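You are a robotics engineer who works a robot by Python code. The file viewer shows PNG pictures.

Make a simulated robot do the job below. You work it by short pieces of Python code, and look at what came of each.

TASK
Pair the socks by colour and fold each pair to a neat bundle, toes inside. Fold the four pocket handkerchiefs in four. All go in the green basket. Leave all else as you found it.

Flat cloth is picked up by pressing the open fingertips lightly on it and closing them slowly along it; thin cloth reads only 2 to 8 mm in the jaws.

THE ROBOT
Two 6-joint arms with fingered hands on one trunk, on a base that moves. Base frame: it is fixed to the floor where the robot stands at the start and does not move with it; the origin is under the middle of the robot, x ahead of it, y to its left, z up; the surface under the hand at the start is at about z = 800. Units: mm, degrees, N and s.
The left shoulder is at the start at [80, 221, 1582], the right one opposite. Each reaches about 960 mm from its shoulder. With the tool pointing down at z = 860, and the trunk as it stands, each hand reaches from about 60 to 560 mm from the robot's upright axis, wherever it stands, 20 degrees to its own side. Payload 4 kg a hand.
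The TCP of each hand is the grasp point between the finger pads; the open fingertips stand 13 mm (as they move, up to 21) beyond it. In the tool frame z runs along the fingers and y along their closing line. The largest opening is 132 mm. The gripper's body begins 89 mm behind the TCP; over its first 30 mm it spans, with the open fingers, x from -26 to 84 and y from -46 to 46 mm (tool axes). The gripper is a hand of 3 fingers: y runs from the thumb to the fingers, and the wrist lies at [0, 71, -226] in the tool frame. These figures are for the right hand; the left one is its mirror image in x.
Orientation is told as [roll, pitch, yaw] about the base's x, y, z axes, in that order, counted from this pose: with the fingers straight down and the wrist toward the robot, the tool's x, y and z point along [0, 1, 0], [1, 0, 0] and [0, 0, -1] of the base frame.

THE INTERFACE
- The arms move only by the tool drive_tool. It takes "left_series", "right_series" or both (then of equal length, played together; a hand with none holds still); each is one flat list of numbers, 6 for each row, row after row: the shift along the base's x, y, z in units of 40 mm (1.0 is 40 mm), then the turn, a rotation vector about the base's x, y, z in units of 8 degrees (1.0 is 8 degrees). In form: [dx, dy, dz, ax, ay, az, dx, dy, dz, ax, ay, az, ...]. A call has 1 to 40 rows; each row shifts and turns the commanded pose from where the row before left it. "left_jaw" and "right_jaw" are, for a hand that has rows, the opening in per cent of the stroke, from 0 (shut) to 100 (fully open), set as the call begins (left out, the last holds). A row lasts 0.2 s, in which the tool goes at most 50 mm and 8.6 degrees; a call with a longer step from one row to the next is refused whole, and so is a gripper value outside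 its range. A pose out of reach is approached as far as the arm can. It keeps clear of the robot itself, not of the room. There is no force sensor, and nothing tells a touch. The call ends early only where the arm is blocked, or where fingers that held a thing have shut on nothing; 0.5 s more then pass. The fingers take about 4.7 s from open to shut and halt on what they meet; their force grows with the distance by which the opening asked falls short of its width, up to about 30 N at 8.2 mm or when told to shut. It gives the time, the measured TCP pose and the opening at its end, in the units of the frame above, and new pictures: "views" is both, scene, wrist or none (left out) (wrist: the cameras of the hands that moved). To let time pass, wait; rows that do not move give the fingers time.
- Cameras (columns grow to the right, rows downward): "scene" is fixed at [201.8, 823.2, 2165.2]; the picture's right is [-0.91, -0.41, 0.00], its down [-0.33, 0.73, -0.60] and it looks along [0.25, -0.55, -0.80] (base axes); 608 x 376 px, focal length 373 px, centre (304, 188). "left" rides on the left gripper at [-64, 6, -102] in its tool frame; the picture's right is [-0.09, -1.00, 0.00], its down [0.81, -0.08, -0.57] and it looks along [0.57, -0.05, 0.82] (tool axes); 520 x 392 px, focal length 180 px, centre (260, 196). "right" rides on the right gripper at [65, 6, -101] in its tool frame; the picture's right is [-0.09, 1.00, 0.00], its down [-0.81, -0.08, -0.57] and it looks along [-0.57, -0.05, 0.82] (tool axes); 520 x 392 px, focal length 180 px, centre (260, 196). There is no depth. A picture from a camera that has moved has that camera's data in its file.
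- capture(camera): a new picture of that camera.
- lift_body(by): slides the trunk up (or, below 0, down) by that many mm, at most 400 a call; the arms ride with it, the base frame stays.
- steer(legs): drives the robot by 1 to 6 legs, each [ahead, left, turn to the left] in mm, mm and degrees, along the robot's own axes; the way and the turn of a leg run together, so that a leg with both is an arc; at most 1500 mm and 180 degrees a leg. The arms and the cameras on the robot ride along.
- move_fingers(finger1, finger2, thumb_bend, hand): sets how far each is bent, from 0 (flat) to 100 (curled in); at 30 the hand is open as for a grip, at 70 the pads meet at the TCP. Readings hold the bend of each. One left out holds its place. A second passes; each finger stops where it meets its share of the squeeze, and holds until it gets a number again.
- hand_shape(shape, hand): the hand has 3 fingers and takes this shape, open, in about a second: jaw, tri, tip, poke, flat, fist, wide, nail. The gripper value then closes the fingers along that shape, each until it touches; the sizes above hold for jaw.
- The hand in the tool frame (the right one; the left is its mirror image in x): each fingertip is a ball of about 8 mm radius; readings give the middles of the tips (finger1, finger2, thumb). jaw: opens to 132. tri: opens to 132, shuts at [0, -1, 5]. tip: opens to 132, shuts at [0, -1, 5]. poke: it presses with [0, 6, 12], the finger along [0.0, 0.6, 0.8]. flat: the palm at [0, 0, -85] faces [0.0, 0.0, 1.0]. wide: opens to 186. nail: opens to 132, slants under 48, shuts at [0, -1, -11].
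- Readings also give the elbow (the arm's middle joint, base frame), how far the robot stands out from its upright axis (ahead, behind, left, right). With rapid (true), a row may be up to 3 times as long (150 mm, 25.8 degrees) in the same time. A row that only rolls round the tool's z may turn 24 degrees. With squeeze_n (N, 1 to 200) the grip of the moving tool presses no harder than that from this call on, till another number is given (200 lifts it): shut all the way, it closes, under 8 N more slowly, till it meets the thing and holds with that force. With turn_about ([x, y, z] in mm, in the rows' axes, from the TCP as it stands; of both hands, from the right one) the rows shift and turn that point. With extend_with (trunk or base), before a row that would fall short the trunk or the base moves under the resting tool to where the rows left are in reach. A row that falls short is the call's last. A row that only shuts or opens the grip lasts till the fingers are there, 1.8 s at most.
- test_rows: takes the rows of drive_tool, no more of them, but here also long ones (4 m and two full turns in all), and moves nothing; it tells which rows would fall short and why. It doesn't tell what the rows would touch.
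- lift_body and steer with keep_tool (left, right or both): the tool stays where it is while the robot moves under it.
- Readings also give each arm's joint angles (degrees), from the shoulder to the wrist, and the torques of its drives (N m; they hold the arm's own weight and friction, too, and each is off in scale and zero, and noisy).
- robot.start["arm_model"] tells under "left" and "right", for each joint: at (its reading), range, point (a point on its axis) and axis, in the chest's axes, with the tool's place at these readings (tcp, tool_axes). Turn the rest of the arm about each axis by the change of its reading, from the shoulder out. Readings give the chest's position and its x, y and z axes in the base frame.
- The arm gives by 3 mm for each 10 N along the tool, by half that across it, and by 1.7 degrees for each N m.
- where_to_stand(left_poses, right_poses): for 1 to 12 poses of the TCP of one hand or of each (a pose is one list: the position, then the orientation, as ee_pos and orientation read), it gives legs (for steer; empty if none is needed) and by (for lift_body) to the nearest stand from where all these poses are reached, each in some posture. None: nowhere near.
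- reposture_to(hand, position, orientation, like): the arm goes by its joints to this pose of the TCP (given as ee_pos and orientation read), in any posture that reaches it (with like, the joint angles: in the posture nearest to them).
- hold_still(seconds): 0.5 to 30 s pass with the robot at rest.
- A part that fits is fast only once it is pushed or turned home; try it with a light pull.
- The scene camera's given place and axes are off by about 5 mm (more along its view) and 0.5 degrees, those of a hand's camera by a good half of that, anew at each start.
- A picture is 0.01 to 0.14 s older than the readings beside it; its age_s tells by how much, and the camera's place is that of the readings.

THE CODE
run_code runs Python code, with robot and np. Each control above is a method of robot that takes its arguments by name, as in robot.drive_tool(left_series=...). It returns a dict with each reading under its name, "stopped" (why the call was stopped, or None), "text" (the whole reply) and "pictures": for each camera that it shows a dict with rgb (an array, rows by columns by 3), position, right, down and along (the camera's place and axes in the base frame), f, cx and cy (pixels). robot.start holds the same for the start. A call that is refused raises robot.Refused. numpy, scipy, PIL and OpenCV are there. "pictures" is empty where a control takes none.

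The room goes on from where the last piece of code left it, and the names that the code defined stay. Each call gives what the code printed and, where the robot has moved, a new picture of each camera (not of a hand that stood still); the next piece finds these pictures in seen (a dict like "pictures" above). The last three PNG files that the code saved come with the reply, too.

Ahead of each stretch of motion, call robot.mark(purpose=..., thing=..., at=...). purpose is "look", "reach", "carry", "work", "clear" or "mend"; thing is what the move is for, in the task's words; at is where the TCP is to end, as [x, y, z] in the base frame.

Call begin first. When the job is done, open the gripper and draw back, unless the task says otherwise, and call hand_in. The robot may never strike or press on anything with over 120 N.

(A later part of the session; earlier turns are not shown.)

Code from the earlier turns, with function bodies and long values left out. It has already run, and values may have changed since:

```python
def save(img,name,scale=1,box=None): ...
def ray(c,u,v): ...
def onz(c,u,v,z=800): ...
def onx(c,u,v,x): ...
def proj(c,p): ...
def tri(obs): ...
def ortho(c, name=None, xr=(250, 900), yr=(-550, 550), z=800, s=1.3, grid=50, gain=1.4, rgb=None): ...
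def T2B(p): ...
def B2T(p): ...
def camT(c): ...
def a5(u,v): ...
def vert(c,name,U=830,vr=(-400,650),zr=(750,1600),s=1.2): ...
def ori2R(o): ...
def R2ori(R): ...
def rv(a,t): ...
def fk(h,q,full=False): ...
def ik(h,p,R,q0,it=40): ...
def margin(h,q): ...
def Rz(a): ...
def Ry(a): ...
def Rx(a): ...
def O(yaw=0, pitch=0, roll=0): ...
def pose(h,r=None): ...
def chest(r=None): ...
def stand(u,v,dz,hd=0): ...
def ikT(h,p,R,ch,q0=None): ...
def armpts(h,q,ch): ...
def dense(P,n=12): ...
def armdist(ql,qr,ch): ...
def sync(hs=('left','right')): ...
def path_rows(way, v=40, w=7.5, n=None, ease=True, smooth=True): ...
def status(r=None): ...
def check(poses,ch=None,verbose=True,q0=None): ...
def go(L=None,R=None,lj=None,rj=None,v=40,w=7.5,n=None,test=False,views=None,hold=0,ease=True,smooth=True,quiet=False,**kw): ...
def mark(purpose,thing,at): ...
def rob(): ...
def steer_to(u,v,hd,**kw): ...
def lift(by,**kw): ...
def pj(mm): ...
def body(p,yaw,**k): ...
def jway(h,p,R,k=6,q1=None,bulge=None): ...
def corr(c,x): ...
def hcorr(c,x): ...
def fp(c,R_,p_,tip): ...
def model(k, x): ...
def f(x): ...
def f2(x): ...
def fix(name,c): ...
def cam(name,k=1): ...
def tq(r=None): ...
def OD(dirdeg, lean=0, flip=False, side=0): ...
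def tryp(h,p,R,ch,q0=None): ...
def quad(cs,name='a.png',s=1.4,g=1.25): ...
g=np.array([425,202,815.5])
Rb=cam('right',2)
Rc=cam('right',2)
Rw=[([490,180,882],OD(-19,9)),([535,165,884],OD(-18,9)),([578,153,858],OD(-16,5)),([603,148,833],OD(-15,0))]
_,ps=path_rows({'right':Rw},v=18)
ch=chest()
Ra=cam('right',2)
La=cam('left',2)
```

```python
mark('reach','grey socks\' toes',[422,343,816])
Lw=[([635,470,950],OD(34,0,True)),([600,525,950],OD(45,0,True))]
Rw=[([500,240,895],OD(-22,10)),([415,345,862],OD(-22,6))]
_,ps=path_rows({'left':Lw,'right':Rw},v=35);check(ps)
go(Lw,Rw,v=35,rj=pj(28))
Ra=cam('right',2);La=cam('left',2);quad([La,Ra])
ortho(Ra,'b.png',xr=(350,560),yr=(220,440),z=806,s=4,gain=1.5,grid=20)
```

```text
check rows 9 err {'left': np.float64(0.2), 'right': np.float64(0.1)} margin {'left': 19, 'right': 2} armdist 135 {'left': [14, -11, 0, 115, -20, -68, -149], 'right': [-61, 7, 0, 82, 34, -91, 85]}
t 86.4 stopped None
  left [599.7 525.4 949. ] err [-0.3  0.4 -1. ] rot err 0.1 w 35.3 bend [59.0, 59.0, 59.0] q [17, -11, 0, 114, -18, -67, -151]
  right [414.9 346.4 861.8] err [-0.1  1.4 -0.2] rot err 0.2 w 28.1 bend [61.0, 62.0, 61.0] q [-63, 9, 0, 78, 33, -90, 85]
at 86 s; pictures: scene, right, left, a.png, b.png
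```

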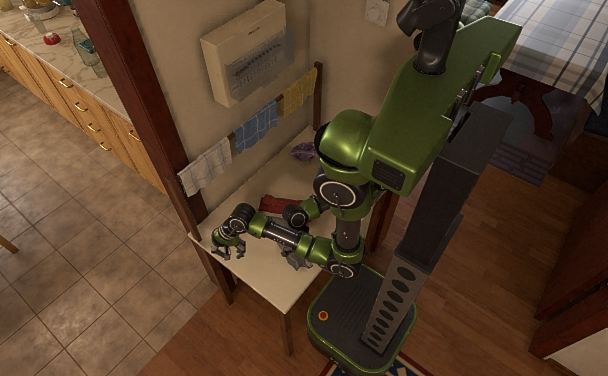

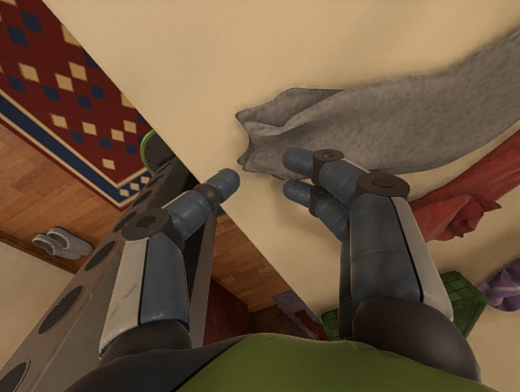

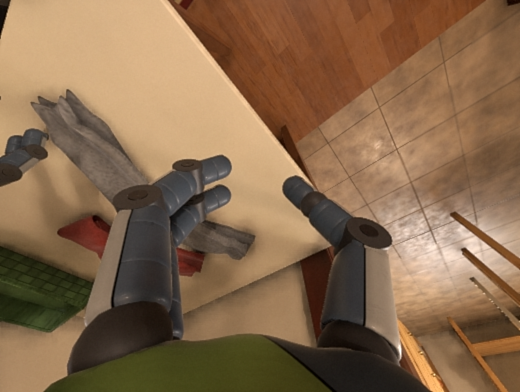

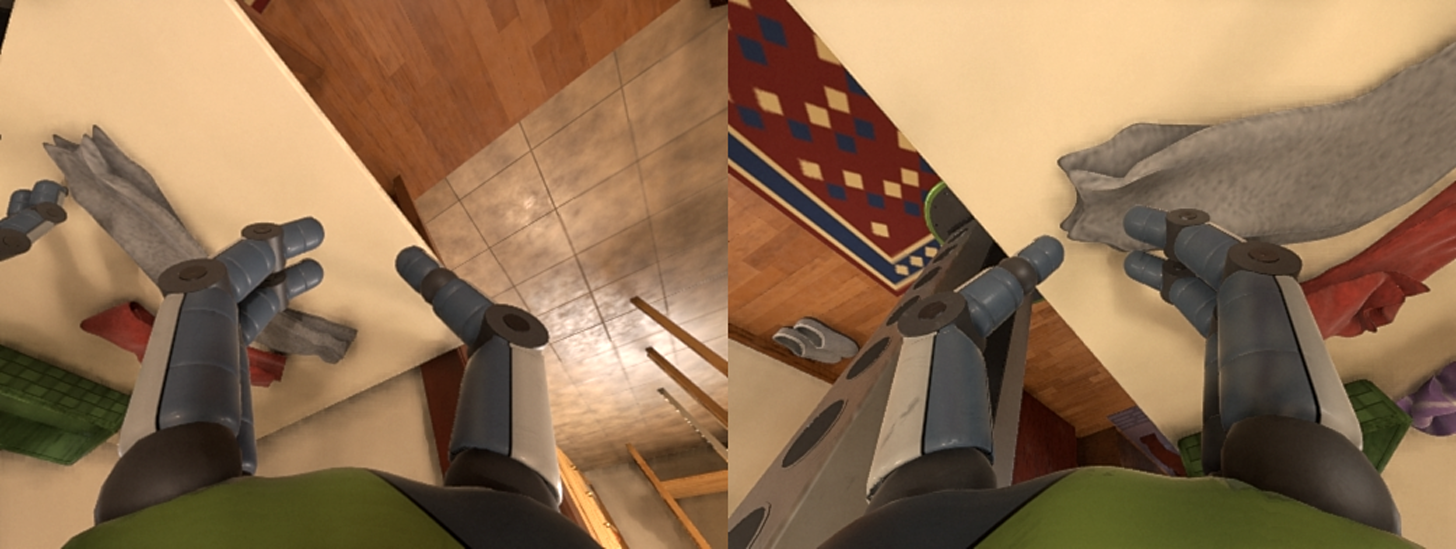

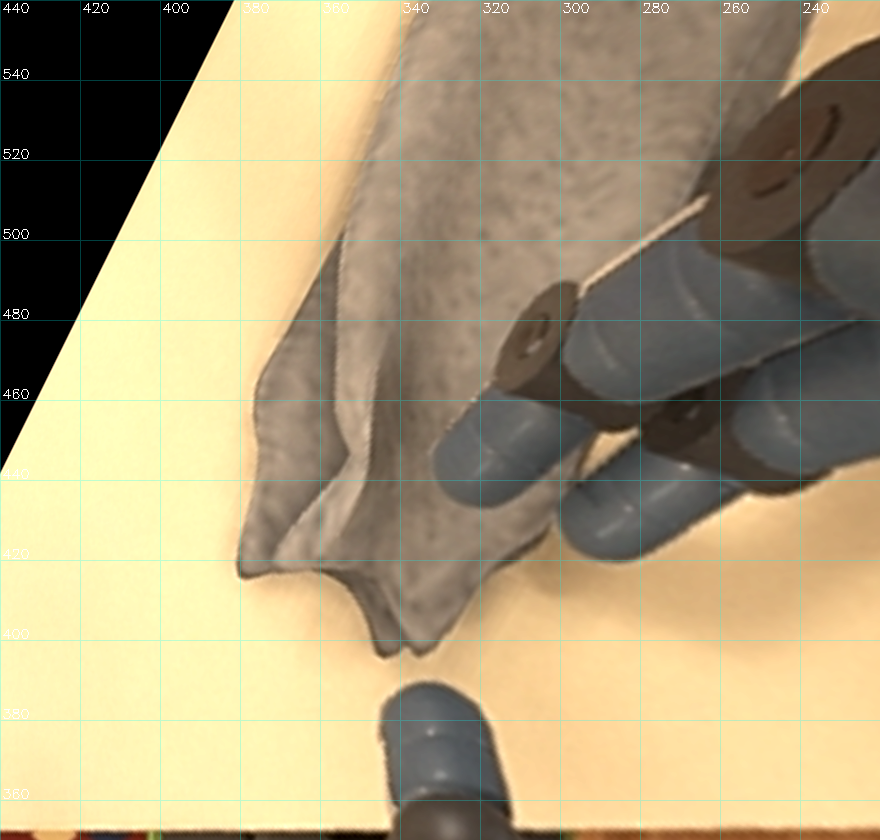

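```python
g=np.array([429,345,815.8])
go(R=[(g+[-2,1,14],OD(-22,6))],v=25,quiet=True)
go(R=[(g,None)],v=5,ease=False,quiet=True)
go(R=[(None,None)],rj=0,n=1,hold=6);tq()
Rb=cam('right',2)
mark('work','grey socks\' toes',[604,284,831])
go(R=[(g+[22,-8,45],OD(-22,8))],v=15)
La=cam('left',2);Rc=cam('right',2);quad([La,Rc])
```

```text
t 91.4 stopped None
  left [599.8 525.3 949.1] err [-0.2  0.3 -0.9] rot err 0.1 w 35.3 bend [59.0, 59.0, 59.0] q [17, -11, 0, 114, -18, -67, -151]
  right [429.7 346.9 817.4] err [0.7 1.9 1.6] rot err 0.2 w 0.0 bend [71.0, 71.0, 70.0] q [-61, 12, 0, 67, 34, -84, 79]
    left tq [-1.43, 4.83, 0.11, 7.82, -0.26, 0.43, 0.07] tips [[-12.2, 26.3, 6.0], [12.2, 26.6, 5.2], [0.3, -27.6, 3.3]]
    right tq [-0.79, 8.79, -0.14, 3.18, 0.55, -0.2, -0.04] tips [[11.9, 5.5, 5.3], [-11.6, 6.4, 5.8], [0.4, -6.5, 4.0]]
t 92.9 stopped None
  left [599.9 525.3 949.2] err [-0.1  0.3 -0.8] rot err 0.1 w 35.3 bend [59.0, 59.0, 59.0] q [17, -11, 0, 114, -18, -67, -151]
  right [451.  338.8 859.8] err [-0.   1.8 -1. ] rot err 0.2 w 0.0 bend [71.0, 71.0, 70.0] q [-59, 10, 0, 77, 31, -91, 82]
at 93 s; pictures: scene, right, a.png
```

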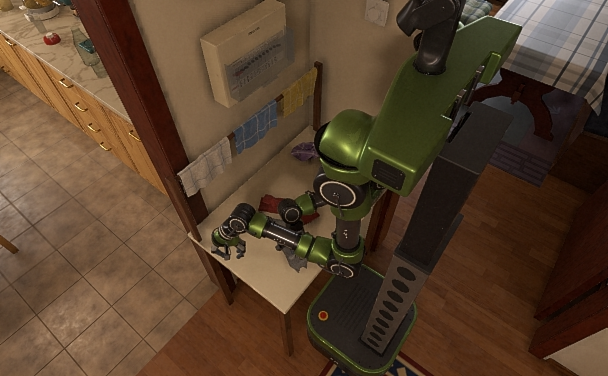

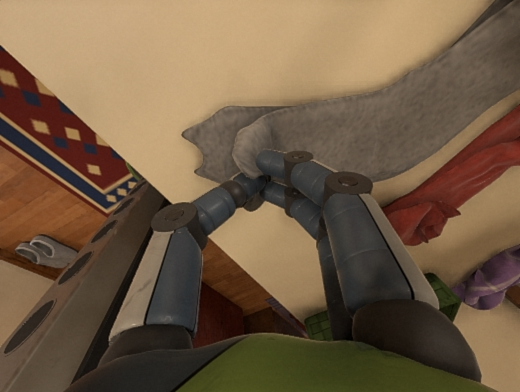

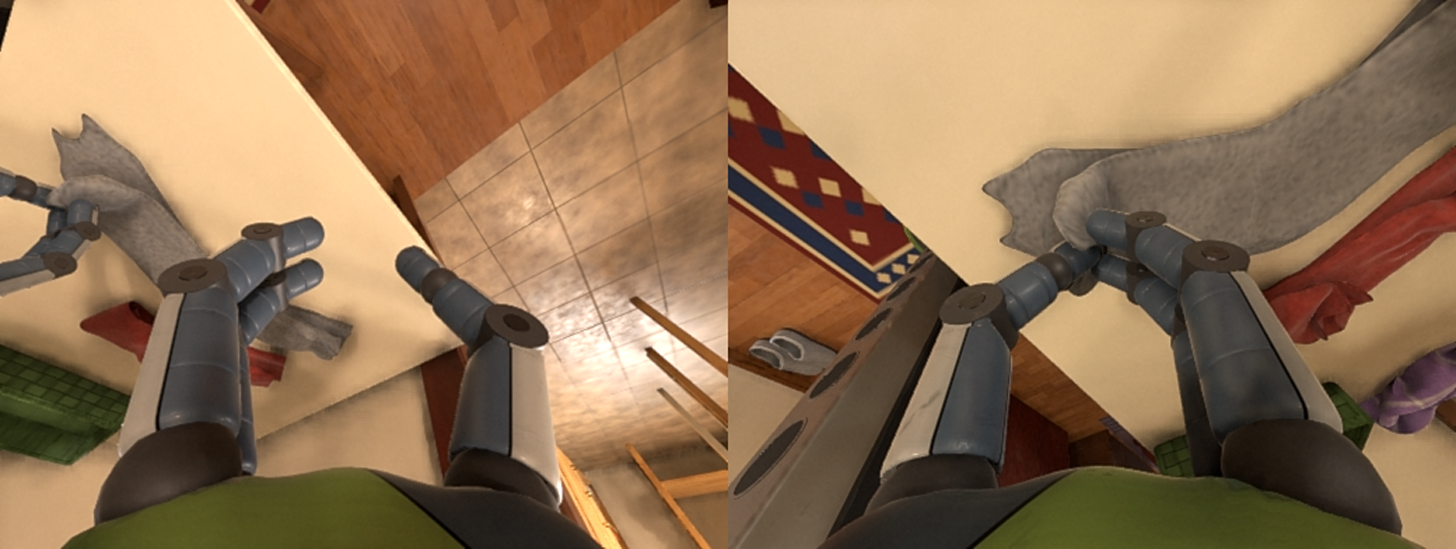

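```python
Rw=[([490,321,880],OD(-21,9)),([535,304,882],OD(-19,9)),([578,290,856],OD(-16,5)),([603,284,828],OD(-14,0))]
go(R=Rw,v=18)
Ra=cam('right',2)
mark('mend','lower grey sock\'s toe',[429,345,816])
go(R=[([606,283,827],None)],rj=pj(22),n=1,hold=3,quiet=True)
go(R=[([607,283,860],OD(-15,3)),([520,310,885],OD(-20,6)),([428,346,850],OD(-22,3))],v=30,rj=pj(24))
Rc=cam('right',2);La=cam('left',2);quad([Rb,Ra,La,Rc])
ortho(Rc,'b.png',xr=(350,660),yr=(200,440),z=806,s=3,gain=1.5,grid=20)
```

```text
t 96.7 stopped None
  left [599.9 525.3 949.1] err [-0.1  0.3 -0.9] rot err 0.1 w 35.3 bend [59.0, 59.0, 59.0] q [17, -11, 0, 114, -18, -67, -151]
  right [603.3 285.2 827. ] err [ 0.3  1.2 -1. ] rot err 0.2 w 0.0 bend [71.0, 71.0, 70.0] q [-38, 27, 0, 45, 31, -97, 50]
t 100.9 stopped None
  left [599.8 525.4 949. ] err [-0.2  0.4 -1. ] rot err 0.1 w 35.3 bend [59.0, 59.0, 59.0] q [17, -11, 0, 114, -18, -67, -151]
  right [428.4 347.4 849.7] err [ 0.4  1.4 -0.3] rot err 0.1 w 25.8 bend [63.0, 63.0, 62.0] q [-60, 11, 0, 74, 36, -90, 81]
at 101 s; pictures: scene, right, a.png, b.png
```

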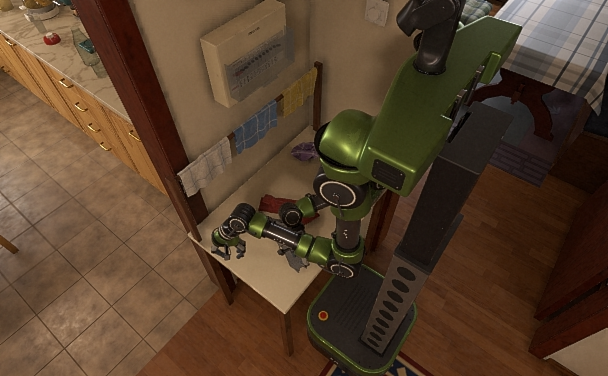

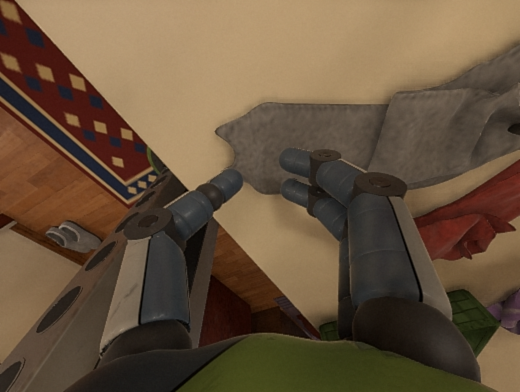

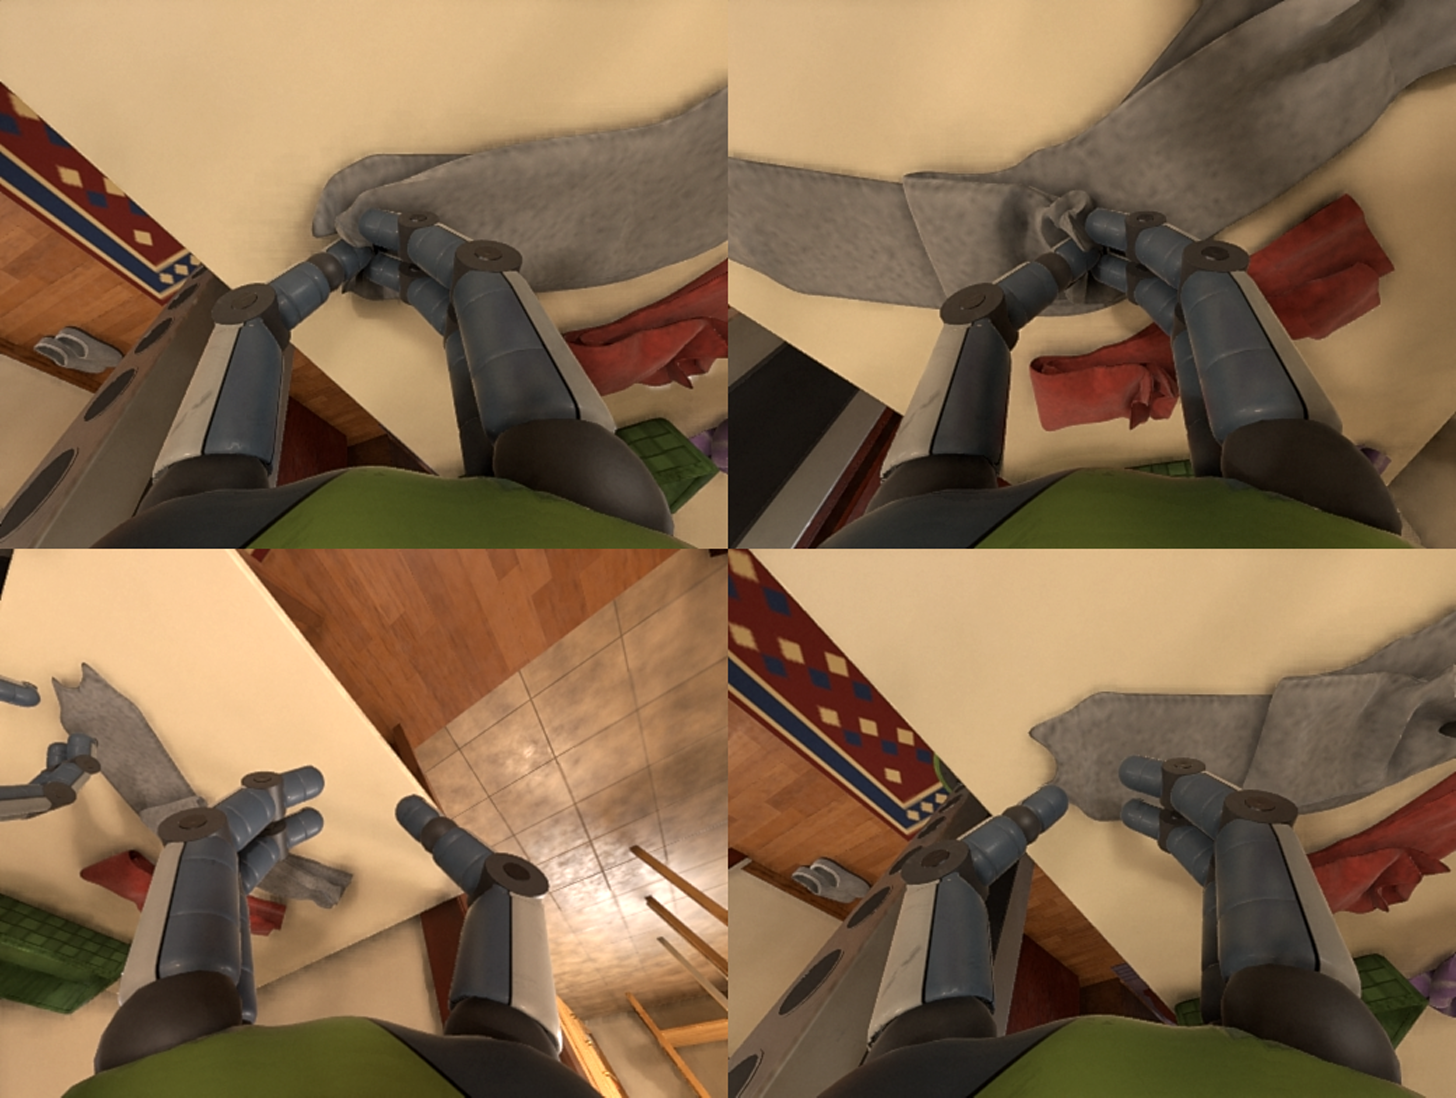

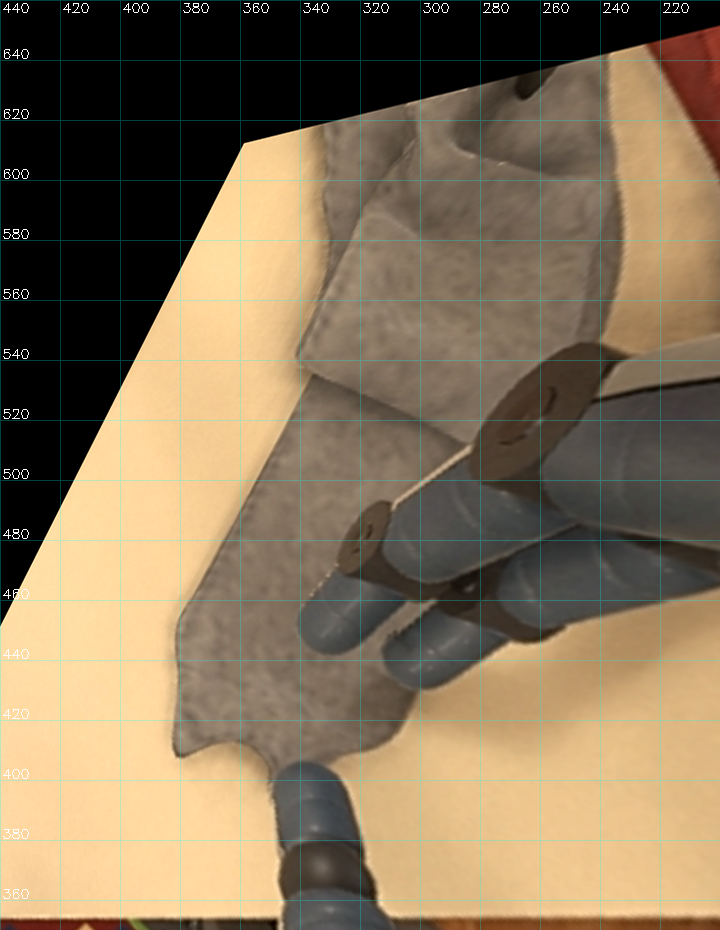

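```python
g=np.array([433,346,814.8])
go(R=[(g+[-1,0,12],OD(-22,0))],v=25,quiet=True)
go(R=[(g,None)],v=5,ease=False,quiet=True)
go(R=[(None,None)],rj=0,n=1,hold=6);
Rb=cam('right',2)
go(R=[(g+[20,-8,42],OD(-22,4))],v=15,quiet=True)
La=cam('left',2);Rc=cam('right',2);quad([Rb,Rc])
```

```text
t 105.1 stopped None
  left [599.8 525.4 949.1] err [-0.2  0.4 -0.9] rot err 0.1 w 35.3 bend [59.0, 59.0, 59.0] q [17, -11, 0, 114, -18, -67, -151]
  right [433.6 347.6 814.4] err [ 0.6  1.6 -0.4] rot err 0.2 w 9.9 bend [71.0, 72.0, 81.0] q [-57, 13, 0, 63, 39, -86, 74]
at 107 s; pictures: scene, right, a.png
```

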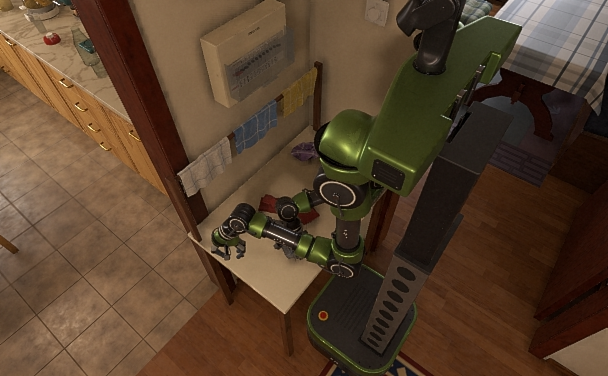

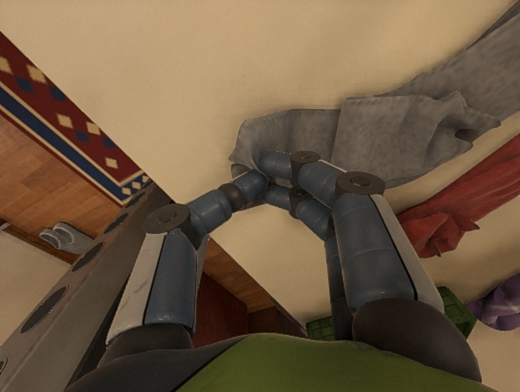

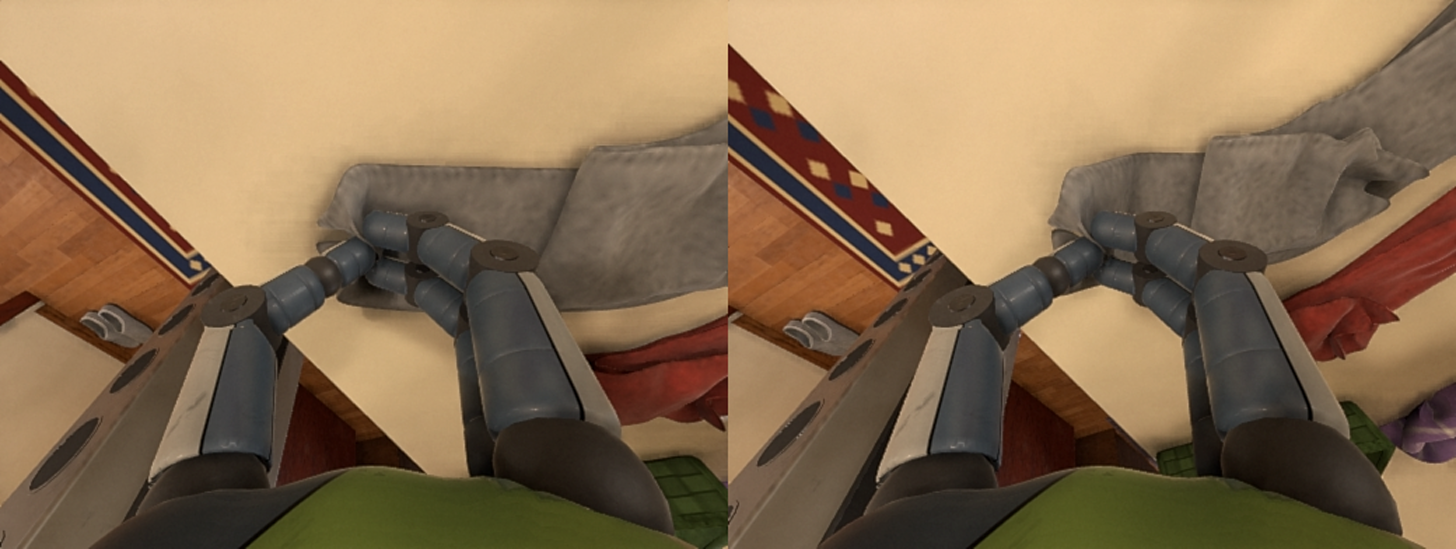

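```python
mark('work','lower grey sock\'s toe',[592,287,835])
Rw=[([490,322,876],OD(-21,7)),([530,307,878],OD(-19,8)),([570,294,858],OD(-17,5)),([594,287,836],OD(-15,0))]
go(R=Rw,v=18);tq()
Ra=cam('right',2);La=cam('left',2);quad([La,Ra])
ortho(Ra,'b.png',xr=(440,750),yr=(180,420),z=812,s=3,gain=1.5,grid=20)
```

```text
t 109.9 stopped None
  left [599.9 525.4 949. ] err [-0.1  0.4 -1. ] rot err 0.1 w 35.3 bend [59.0, 59.0, 59.0] q [17, -11, 0, 114, -18, -67, -151]
  right [594.8 288.9 834.6] err [ 0.8  1.9 -1.4] rot err 0.1 w 9.9 bend [71.0, 72.0, 81.0] q [-39, 26, 0, 49, 32, -98, 53]
    left tq [-1.42, 4.9, 0.13, 8.01, -0.26, 0.42, 0.06] tips [[-12.2, 26.3, 6.0], [12.2, 26.6, 5.2], [0.3, -27.6, 3.3]]
    right tq [0.28, 14.78, -0.04, 4.9, 0.4, -0.44, 0.0] tips [[12.1, 7.2, 2.5], [-11.7, 6.0, 2.5], [-0.1, -5.6, -1.2]]
at 110 s; pictures: scene, right, a.png, b.png
```

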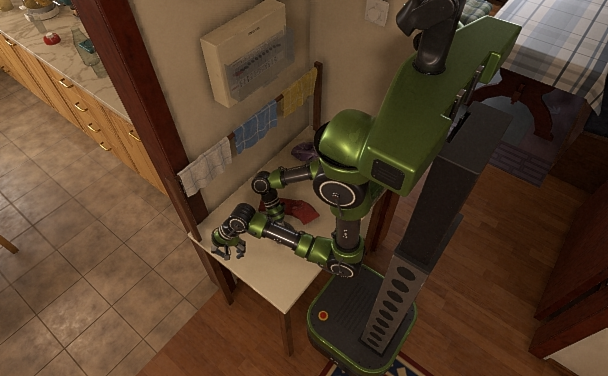

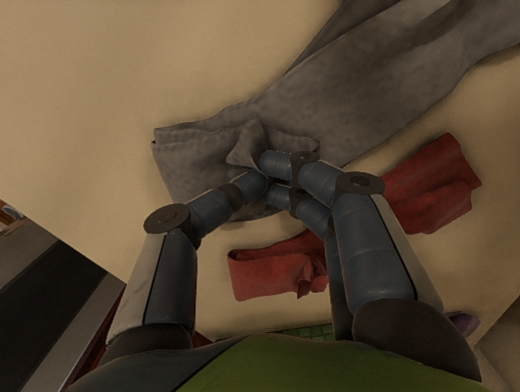

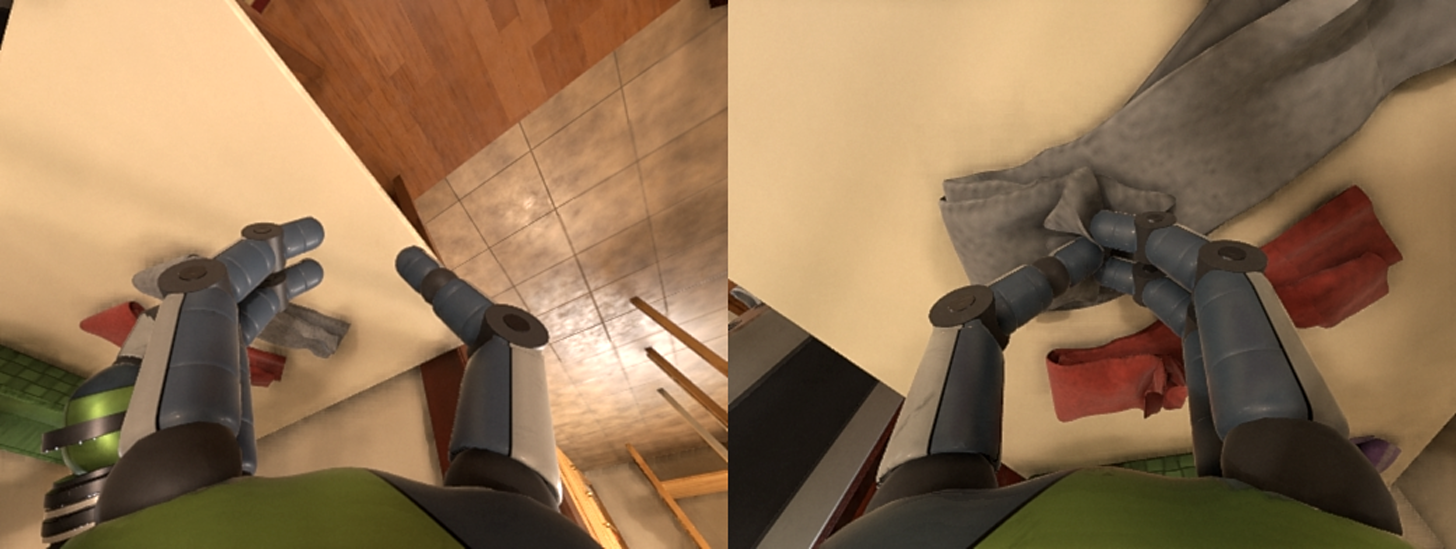

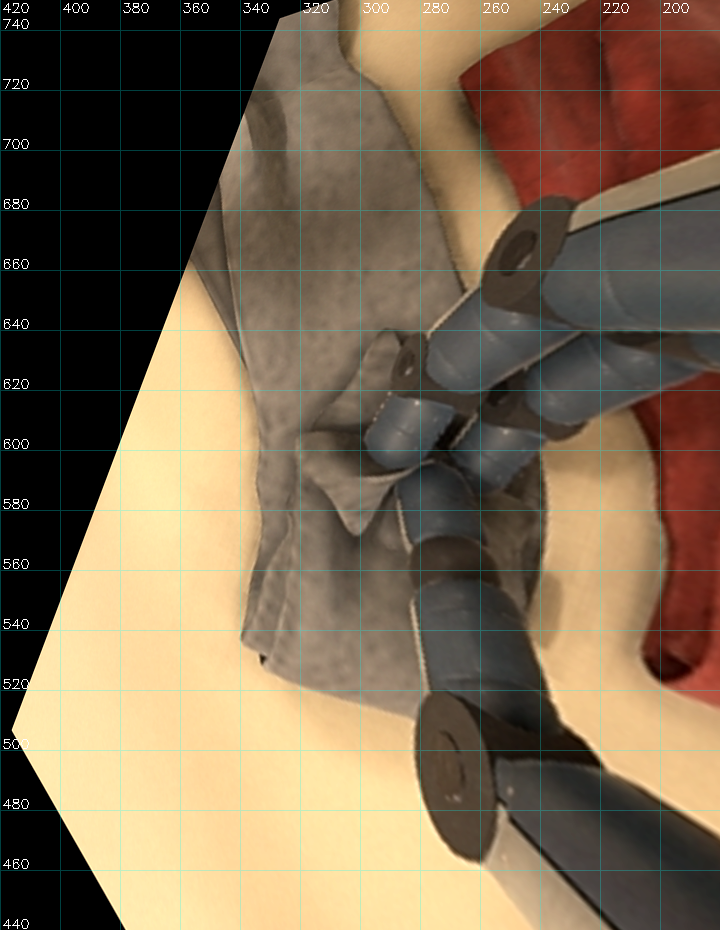

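```python
mark('clear','grey socks\' toes',[500,-30,950])
go(R=[([598,286,835],None)],rj=pj(22),n=1,hold=3,quiet=True)
go(R=[([599,286,870],OD(-15,4))],v=22,quiet=True)
Ra=cam('right',2)
mark('reach','grey socks\' cuffs',[755,345,816])
Lw=[([610,520,950],OD(44,0,True)),([690,440,925],OD(35,0,True)),([750,352,872],OD(28,0,True))]
Rw=[([570,200,915],OD(-15,15)),([520,70,945],OD(-8,32)),([490,-40,950],OD(0,42))]
_,ps=path_rows({'left':Lw,'right':Rw},v=35);check(ps)
go(Lw,Rw,v=35,lj=pj(34),rj=pj(50))
La=cam('left',2);Rb=cam('right',2);quad([Ra,Rb,La,La])
ortho(La,'b.png',xr=(580,830),yr=(140,440),z=806,s=3.5,gain=1.3,grid=20)
```

```text
check rows 12 err {'left': np.float64(0.1), 'right': np.float64(0.1)} margin {'left': 23, 'right': 2} armdist 241 {'left': [-11, 9, 0, 79, -28, -58, -134], 'right': [-2, -41, 0, 131, 0, -88, 3]}
t 115.8 stopped None
  left [749.7 352.5 870.5] err [-0.3  0.5 -1.5] rot err 0.3 w 33.8 bend [60.0, 60.0, 60.0] q [-9, 9, 0, 80, -27, -57, -135]
  right [490.4 -39.7 948.8] err [ 0.4  0.3 -1.2] rot err 0.3 w 50.9 bend [55.0, 55.0, 54.0] q [-9, -41, 0, 131, -1, -88, 11]
at 116 s; pictures: scene, right, left, a.png, b.png
```

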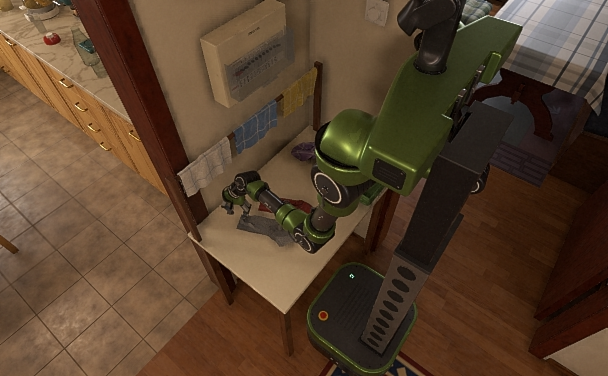

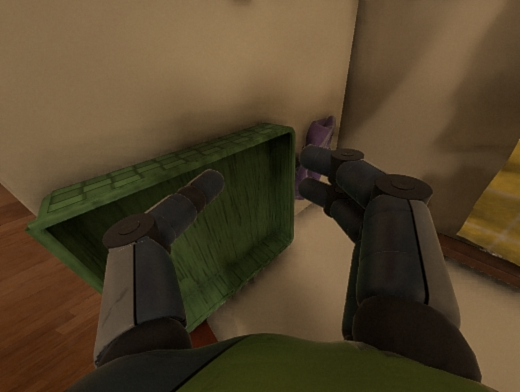

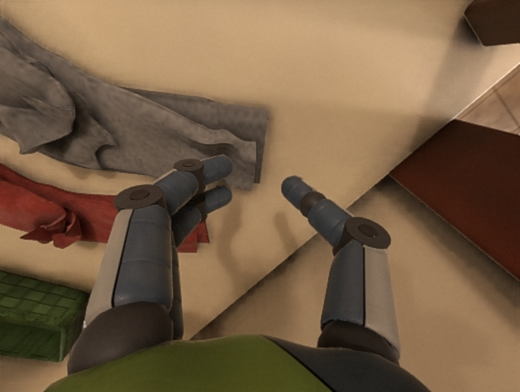

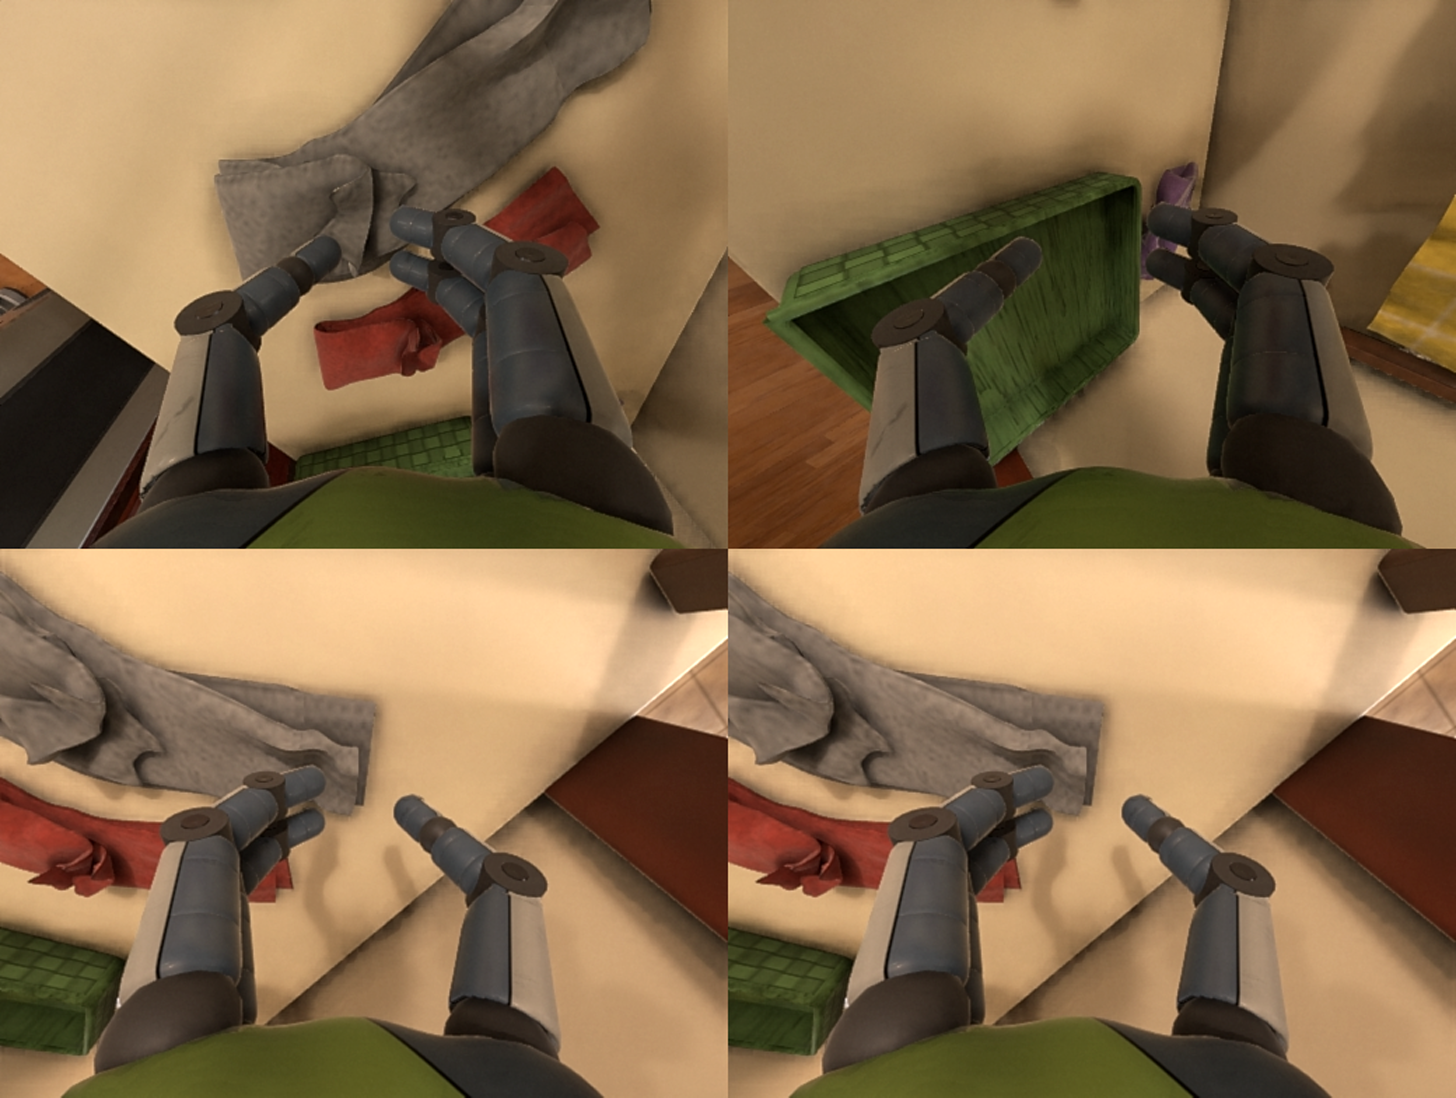

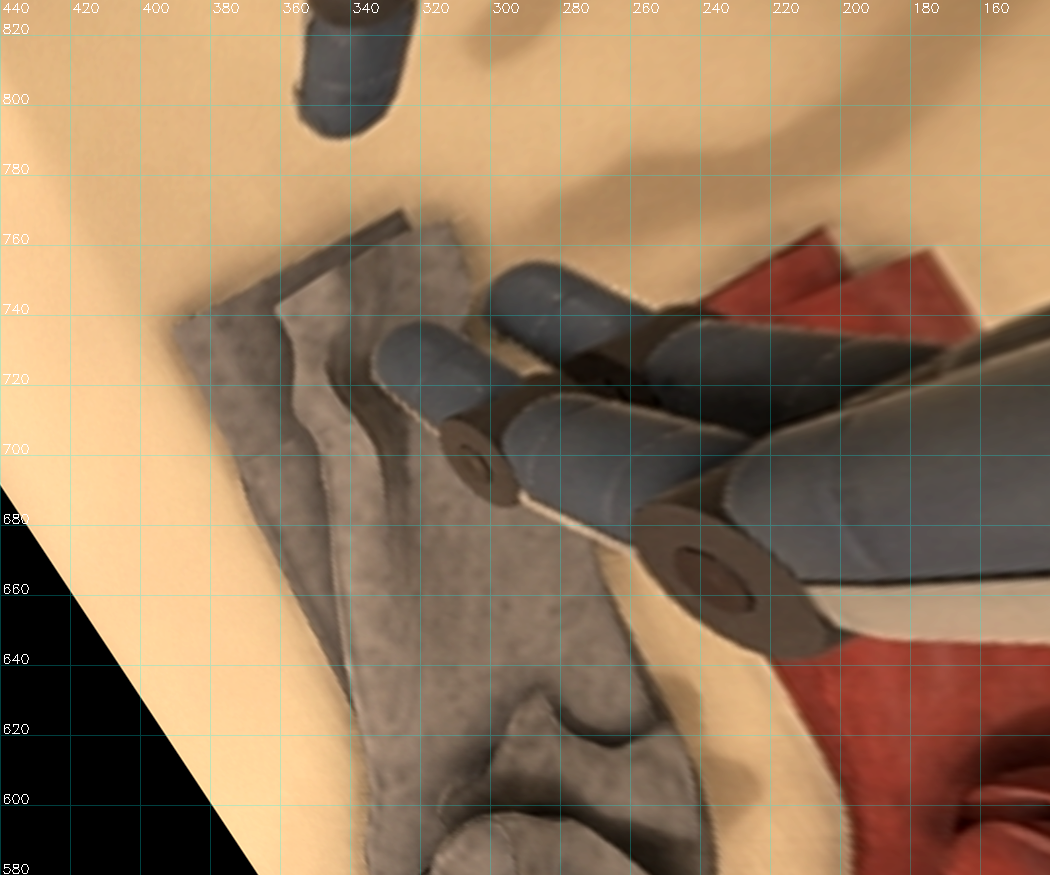

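```python
RB_basket=Rb
g=np.array([732,334,816.])
go([(g+[1,1,18],OD(26,0,True))],v=25,quiet=True)
go([(g,None)],v=5,ease=False);tq()
La=cam('left',2)
go([(None,None)],lj=0,n=1,hold=8);tq()
Lb=cam('left',2)
mark('work','grey socks\' cuffs',[525,285,845])
go([(g+[-18,-8,45],OD(24,6,True))],v=15,quiet=True)
Lc=cam('left',2);quad([La,Lb,Lc,Lc])
save(cam('scene',4)['rgb'],'c.png',6,(200,160,360,300))
```

```text
t 118.4 stopped None
  left [731.8 334.4 817. ] err [-0.2  0.4  1. ] rot err 0.3 w 34.6 bend [60.0, 60.0, 60.0] q [-12, 8, 0, 71, -30, -49, -129]
  right [490.  -38.7 948.9] err [-0.   1.3 -1.1] rot err 0.3 w 50.9 bend [55.0, 55.0, 54.0] q [-10, -40, 0, 131, -1, -88, 11]
    left tq [-1.75, 9.44, 0.14, 5.19, 0.1, 0.33, 0.19] tips [[-12.3, 24.2, 4.9], [11.7, 25.1, 4.8], [0.4, -25.9, 4.6]]
    right tq [0.69, -3.8, 0.13, 5.45, 0.04, 0.12, -0.06] tips [[12.1, 33.1, 4.8], [-12.3, 32.9, 5.4], [-0.1, -34.3, 4.0]]
t 122.2 stopped None
  left [732.1 333.9 817.4] err [ 0.1 -0.1  1.4] rot err 0.4 w 0.0 bend [68.0, 69.0, 70.0] q [-12, 8, 0, 71, -30, -49, -129]
  right [490.2 -39.  948.8] err [ 0.2  1.  -1.2] rot err 0.3 w 50.9 bend [55.0, 55.0, 54.0] q [-10, -40, 0, 131, -1, -88, 11]
    left tq [-1.05, 8.02, 0.07, 4.82, -0.24, 0.22, 0.05] tips [[-12.5, 11.0, 5.5], [11.7, 10.2, 5.2], [0.2, -6.9, 4.2]]
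    right tq [0.41, -3.93, -0.06, 5.68, 0.01, 0.11, -0.03] tips [[12.1, 33.1, 4.8], [-12.3, 32.9, 5.4], [-0.1, -34.3, 4.0]]
at 124 s; pictures: scene, left, a.png, c.png
```

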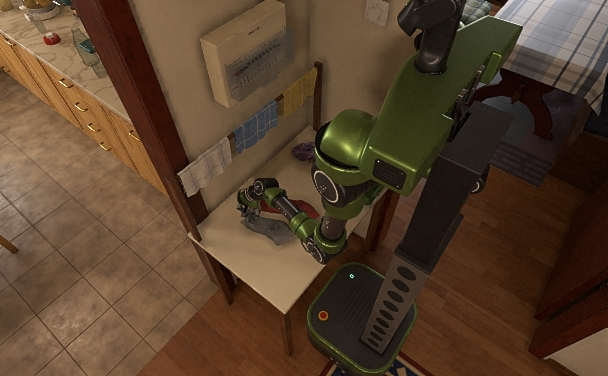

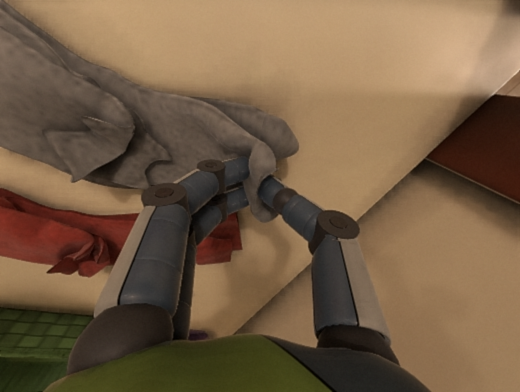

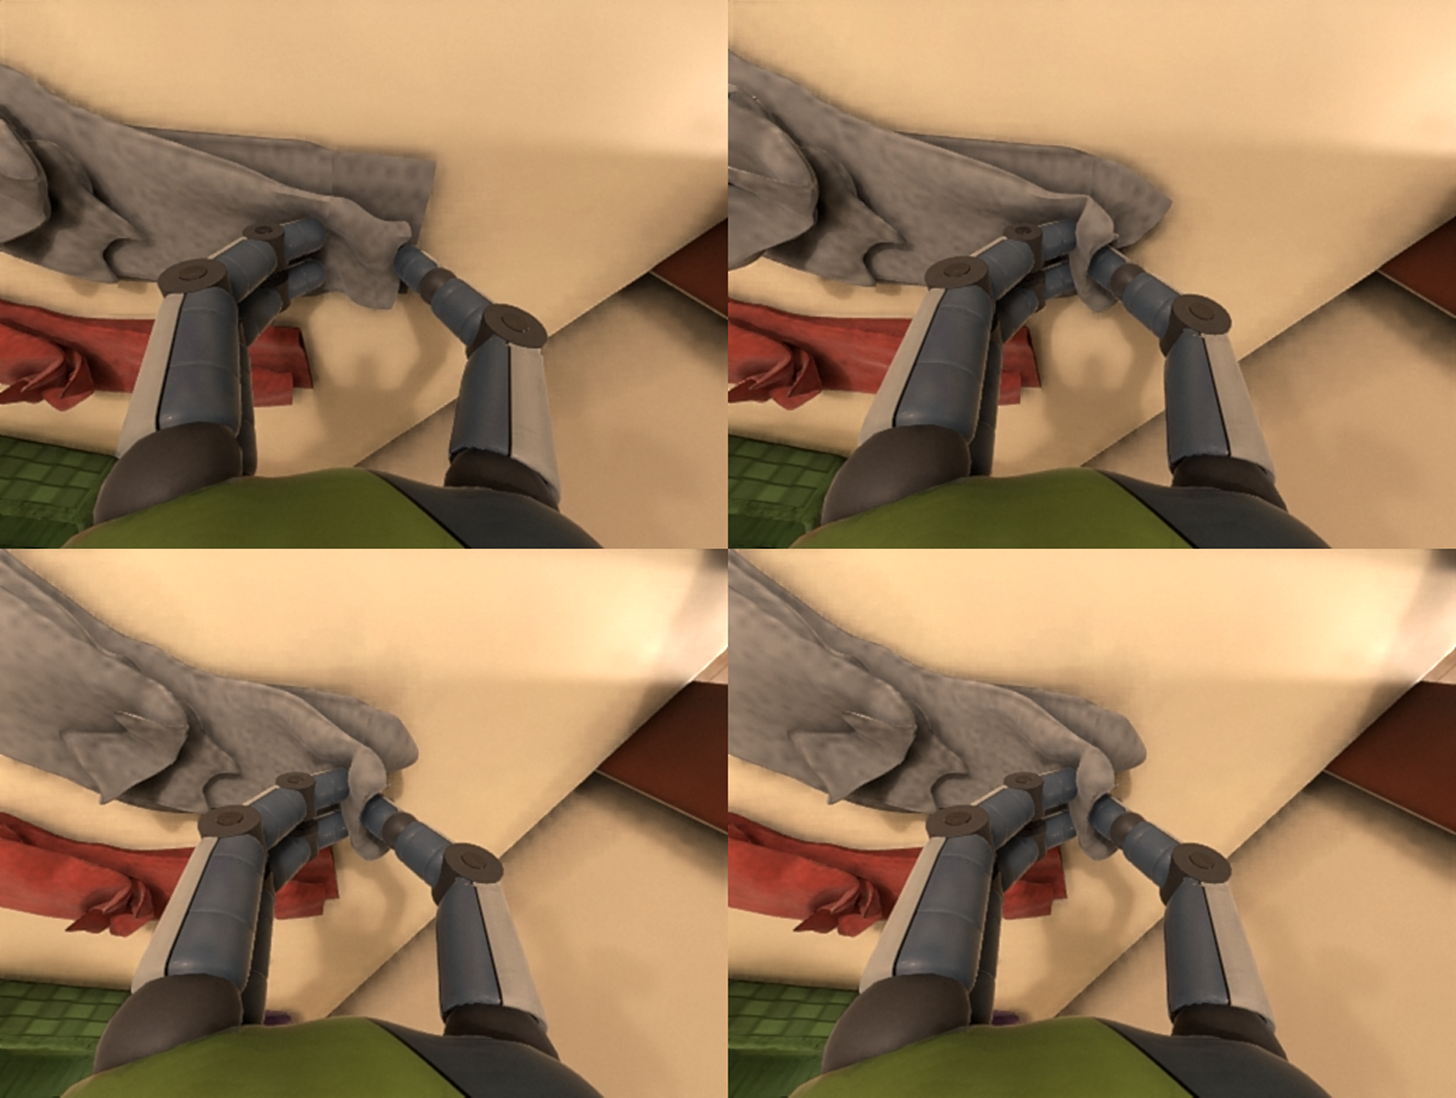

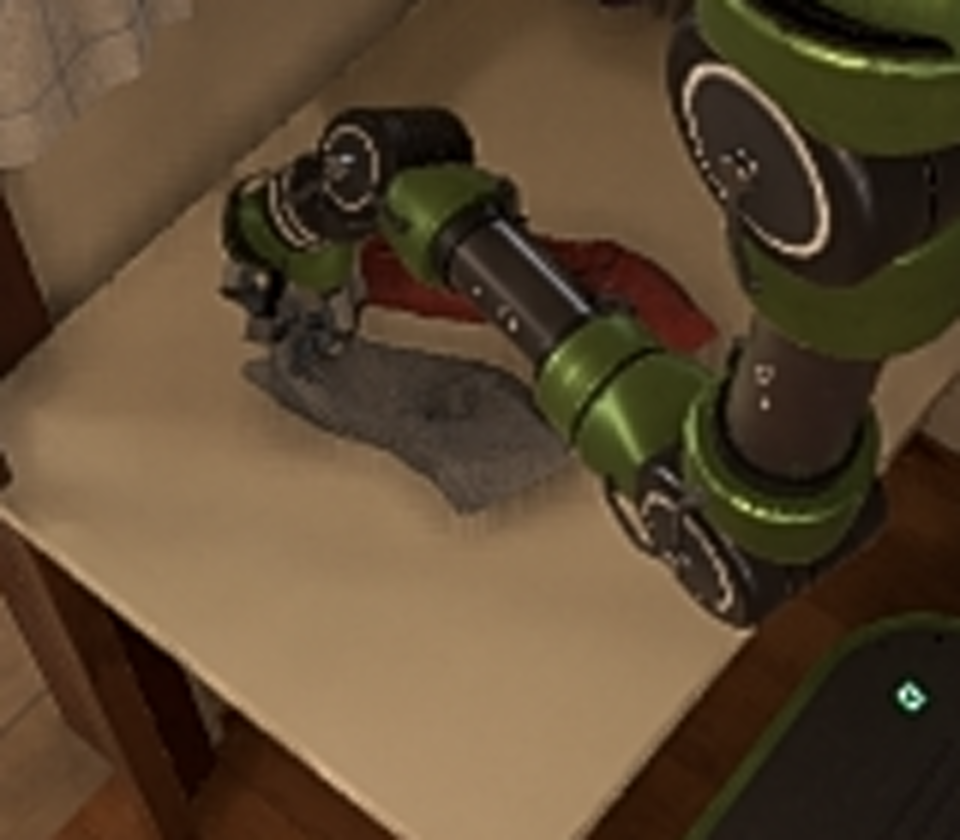

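```python
c=cam('left',4)
save(np.clip(c['rgb']*1.3,0,255).astype(np.uint8),'a.png',4.5,(60,40,340,260))
ortho(c,'b.png',xr=(500,800),yr=(180,440),z=808,s=3.5,gain=1.3,grid=20)
save(np.clip(cam('scene',10)['rgb']*1.8,0,255).astype(np.uint8),'c.png',14,(228,195,305,255))
```

```text
at 124 s; pictures: a.png, b.png, c.png
```

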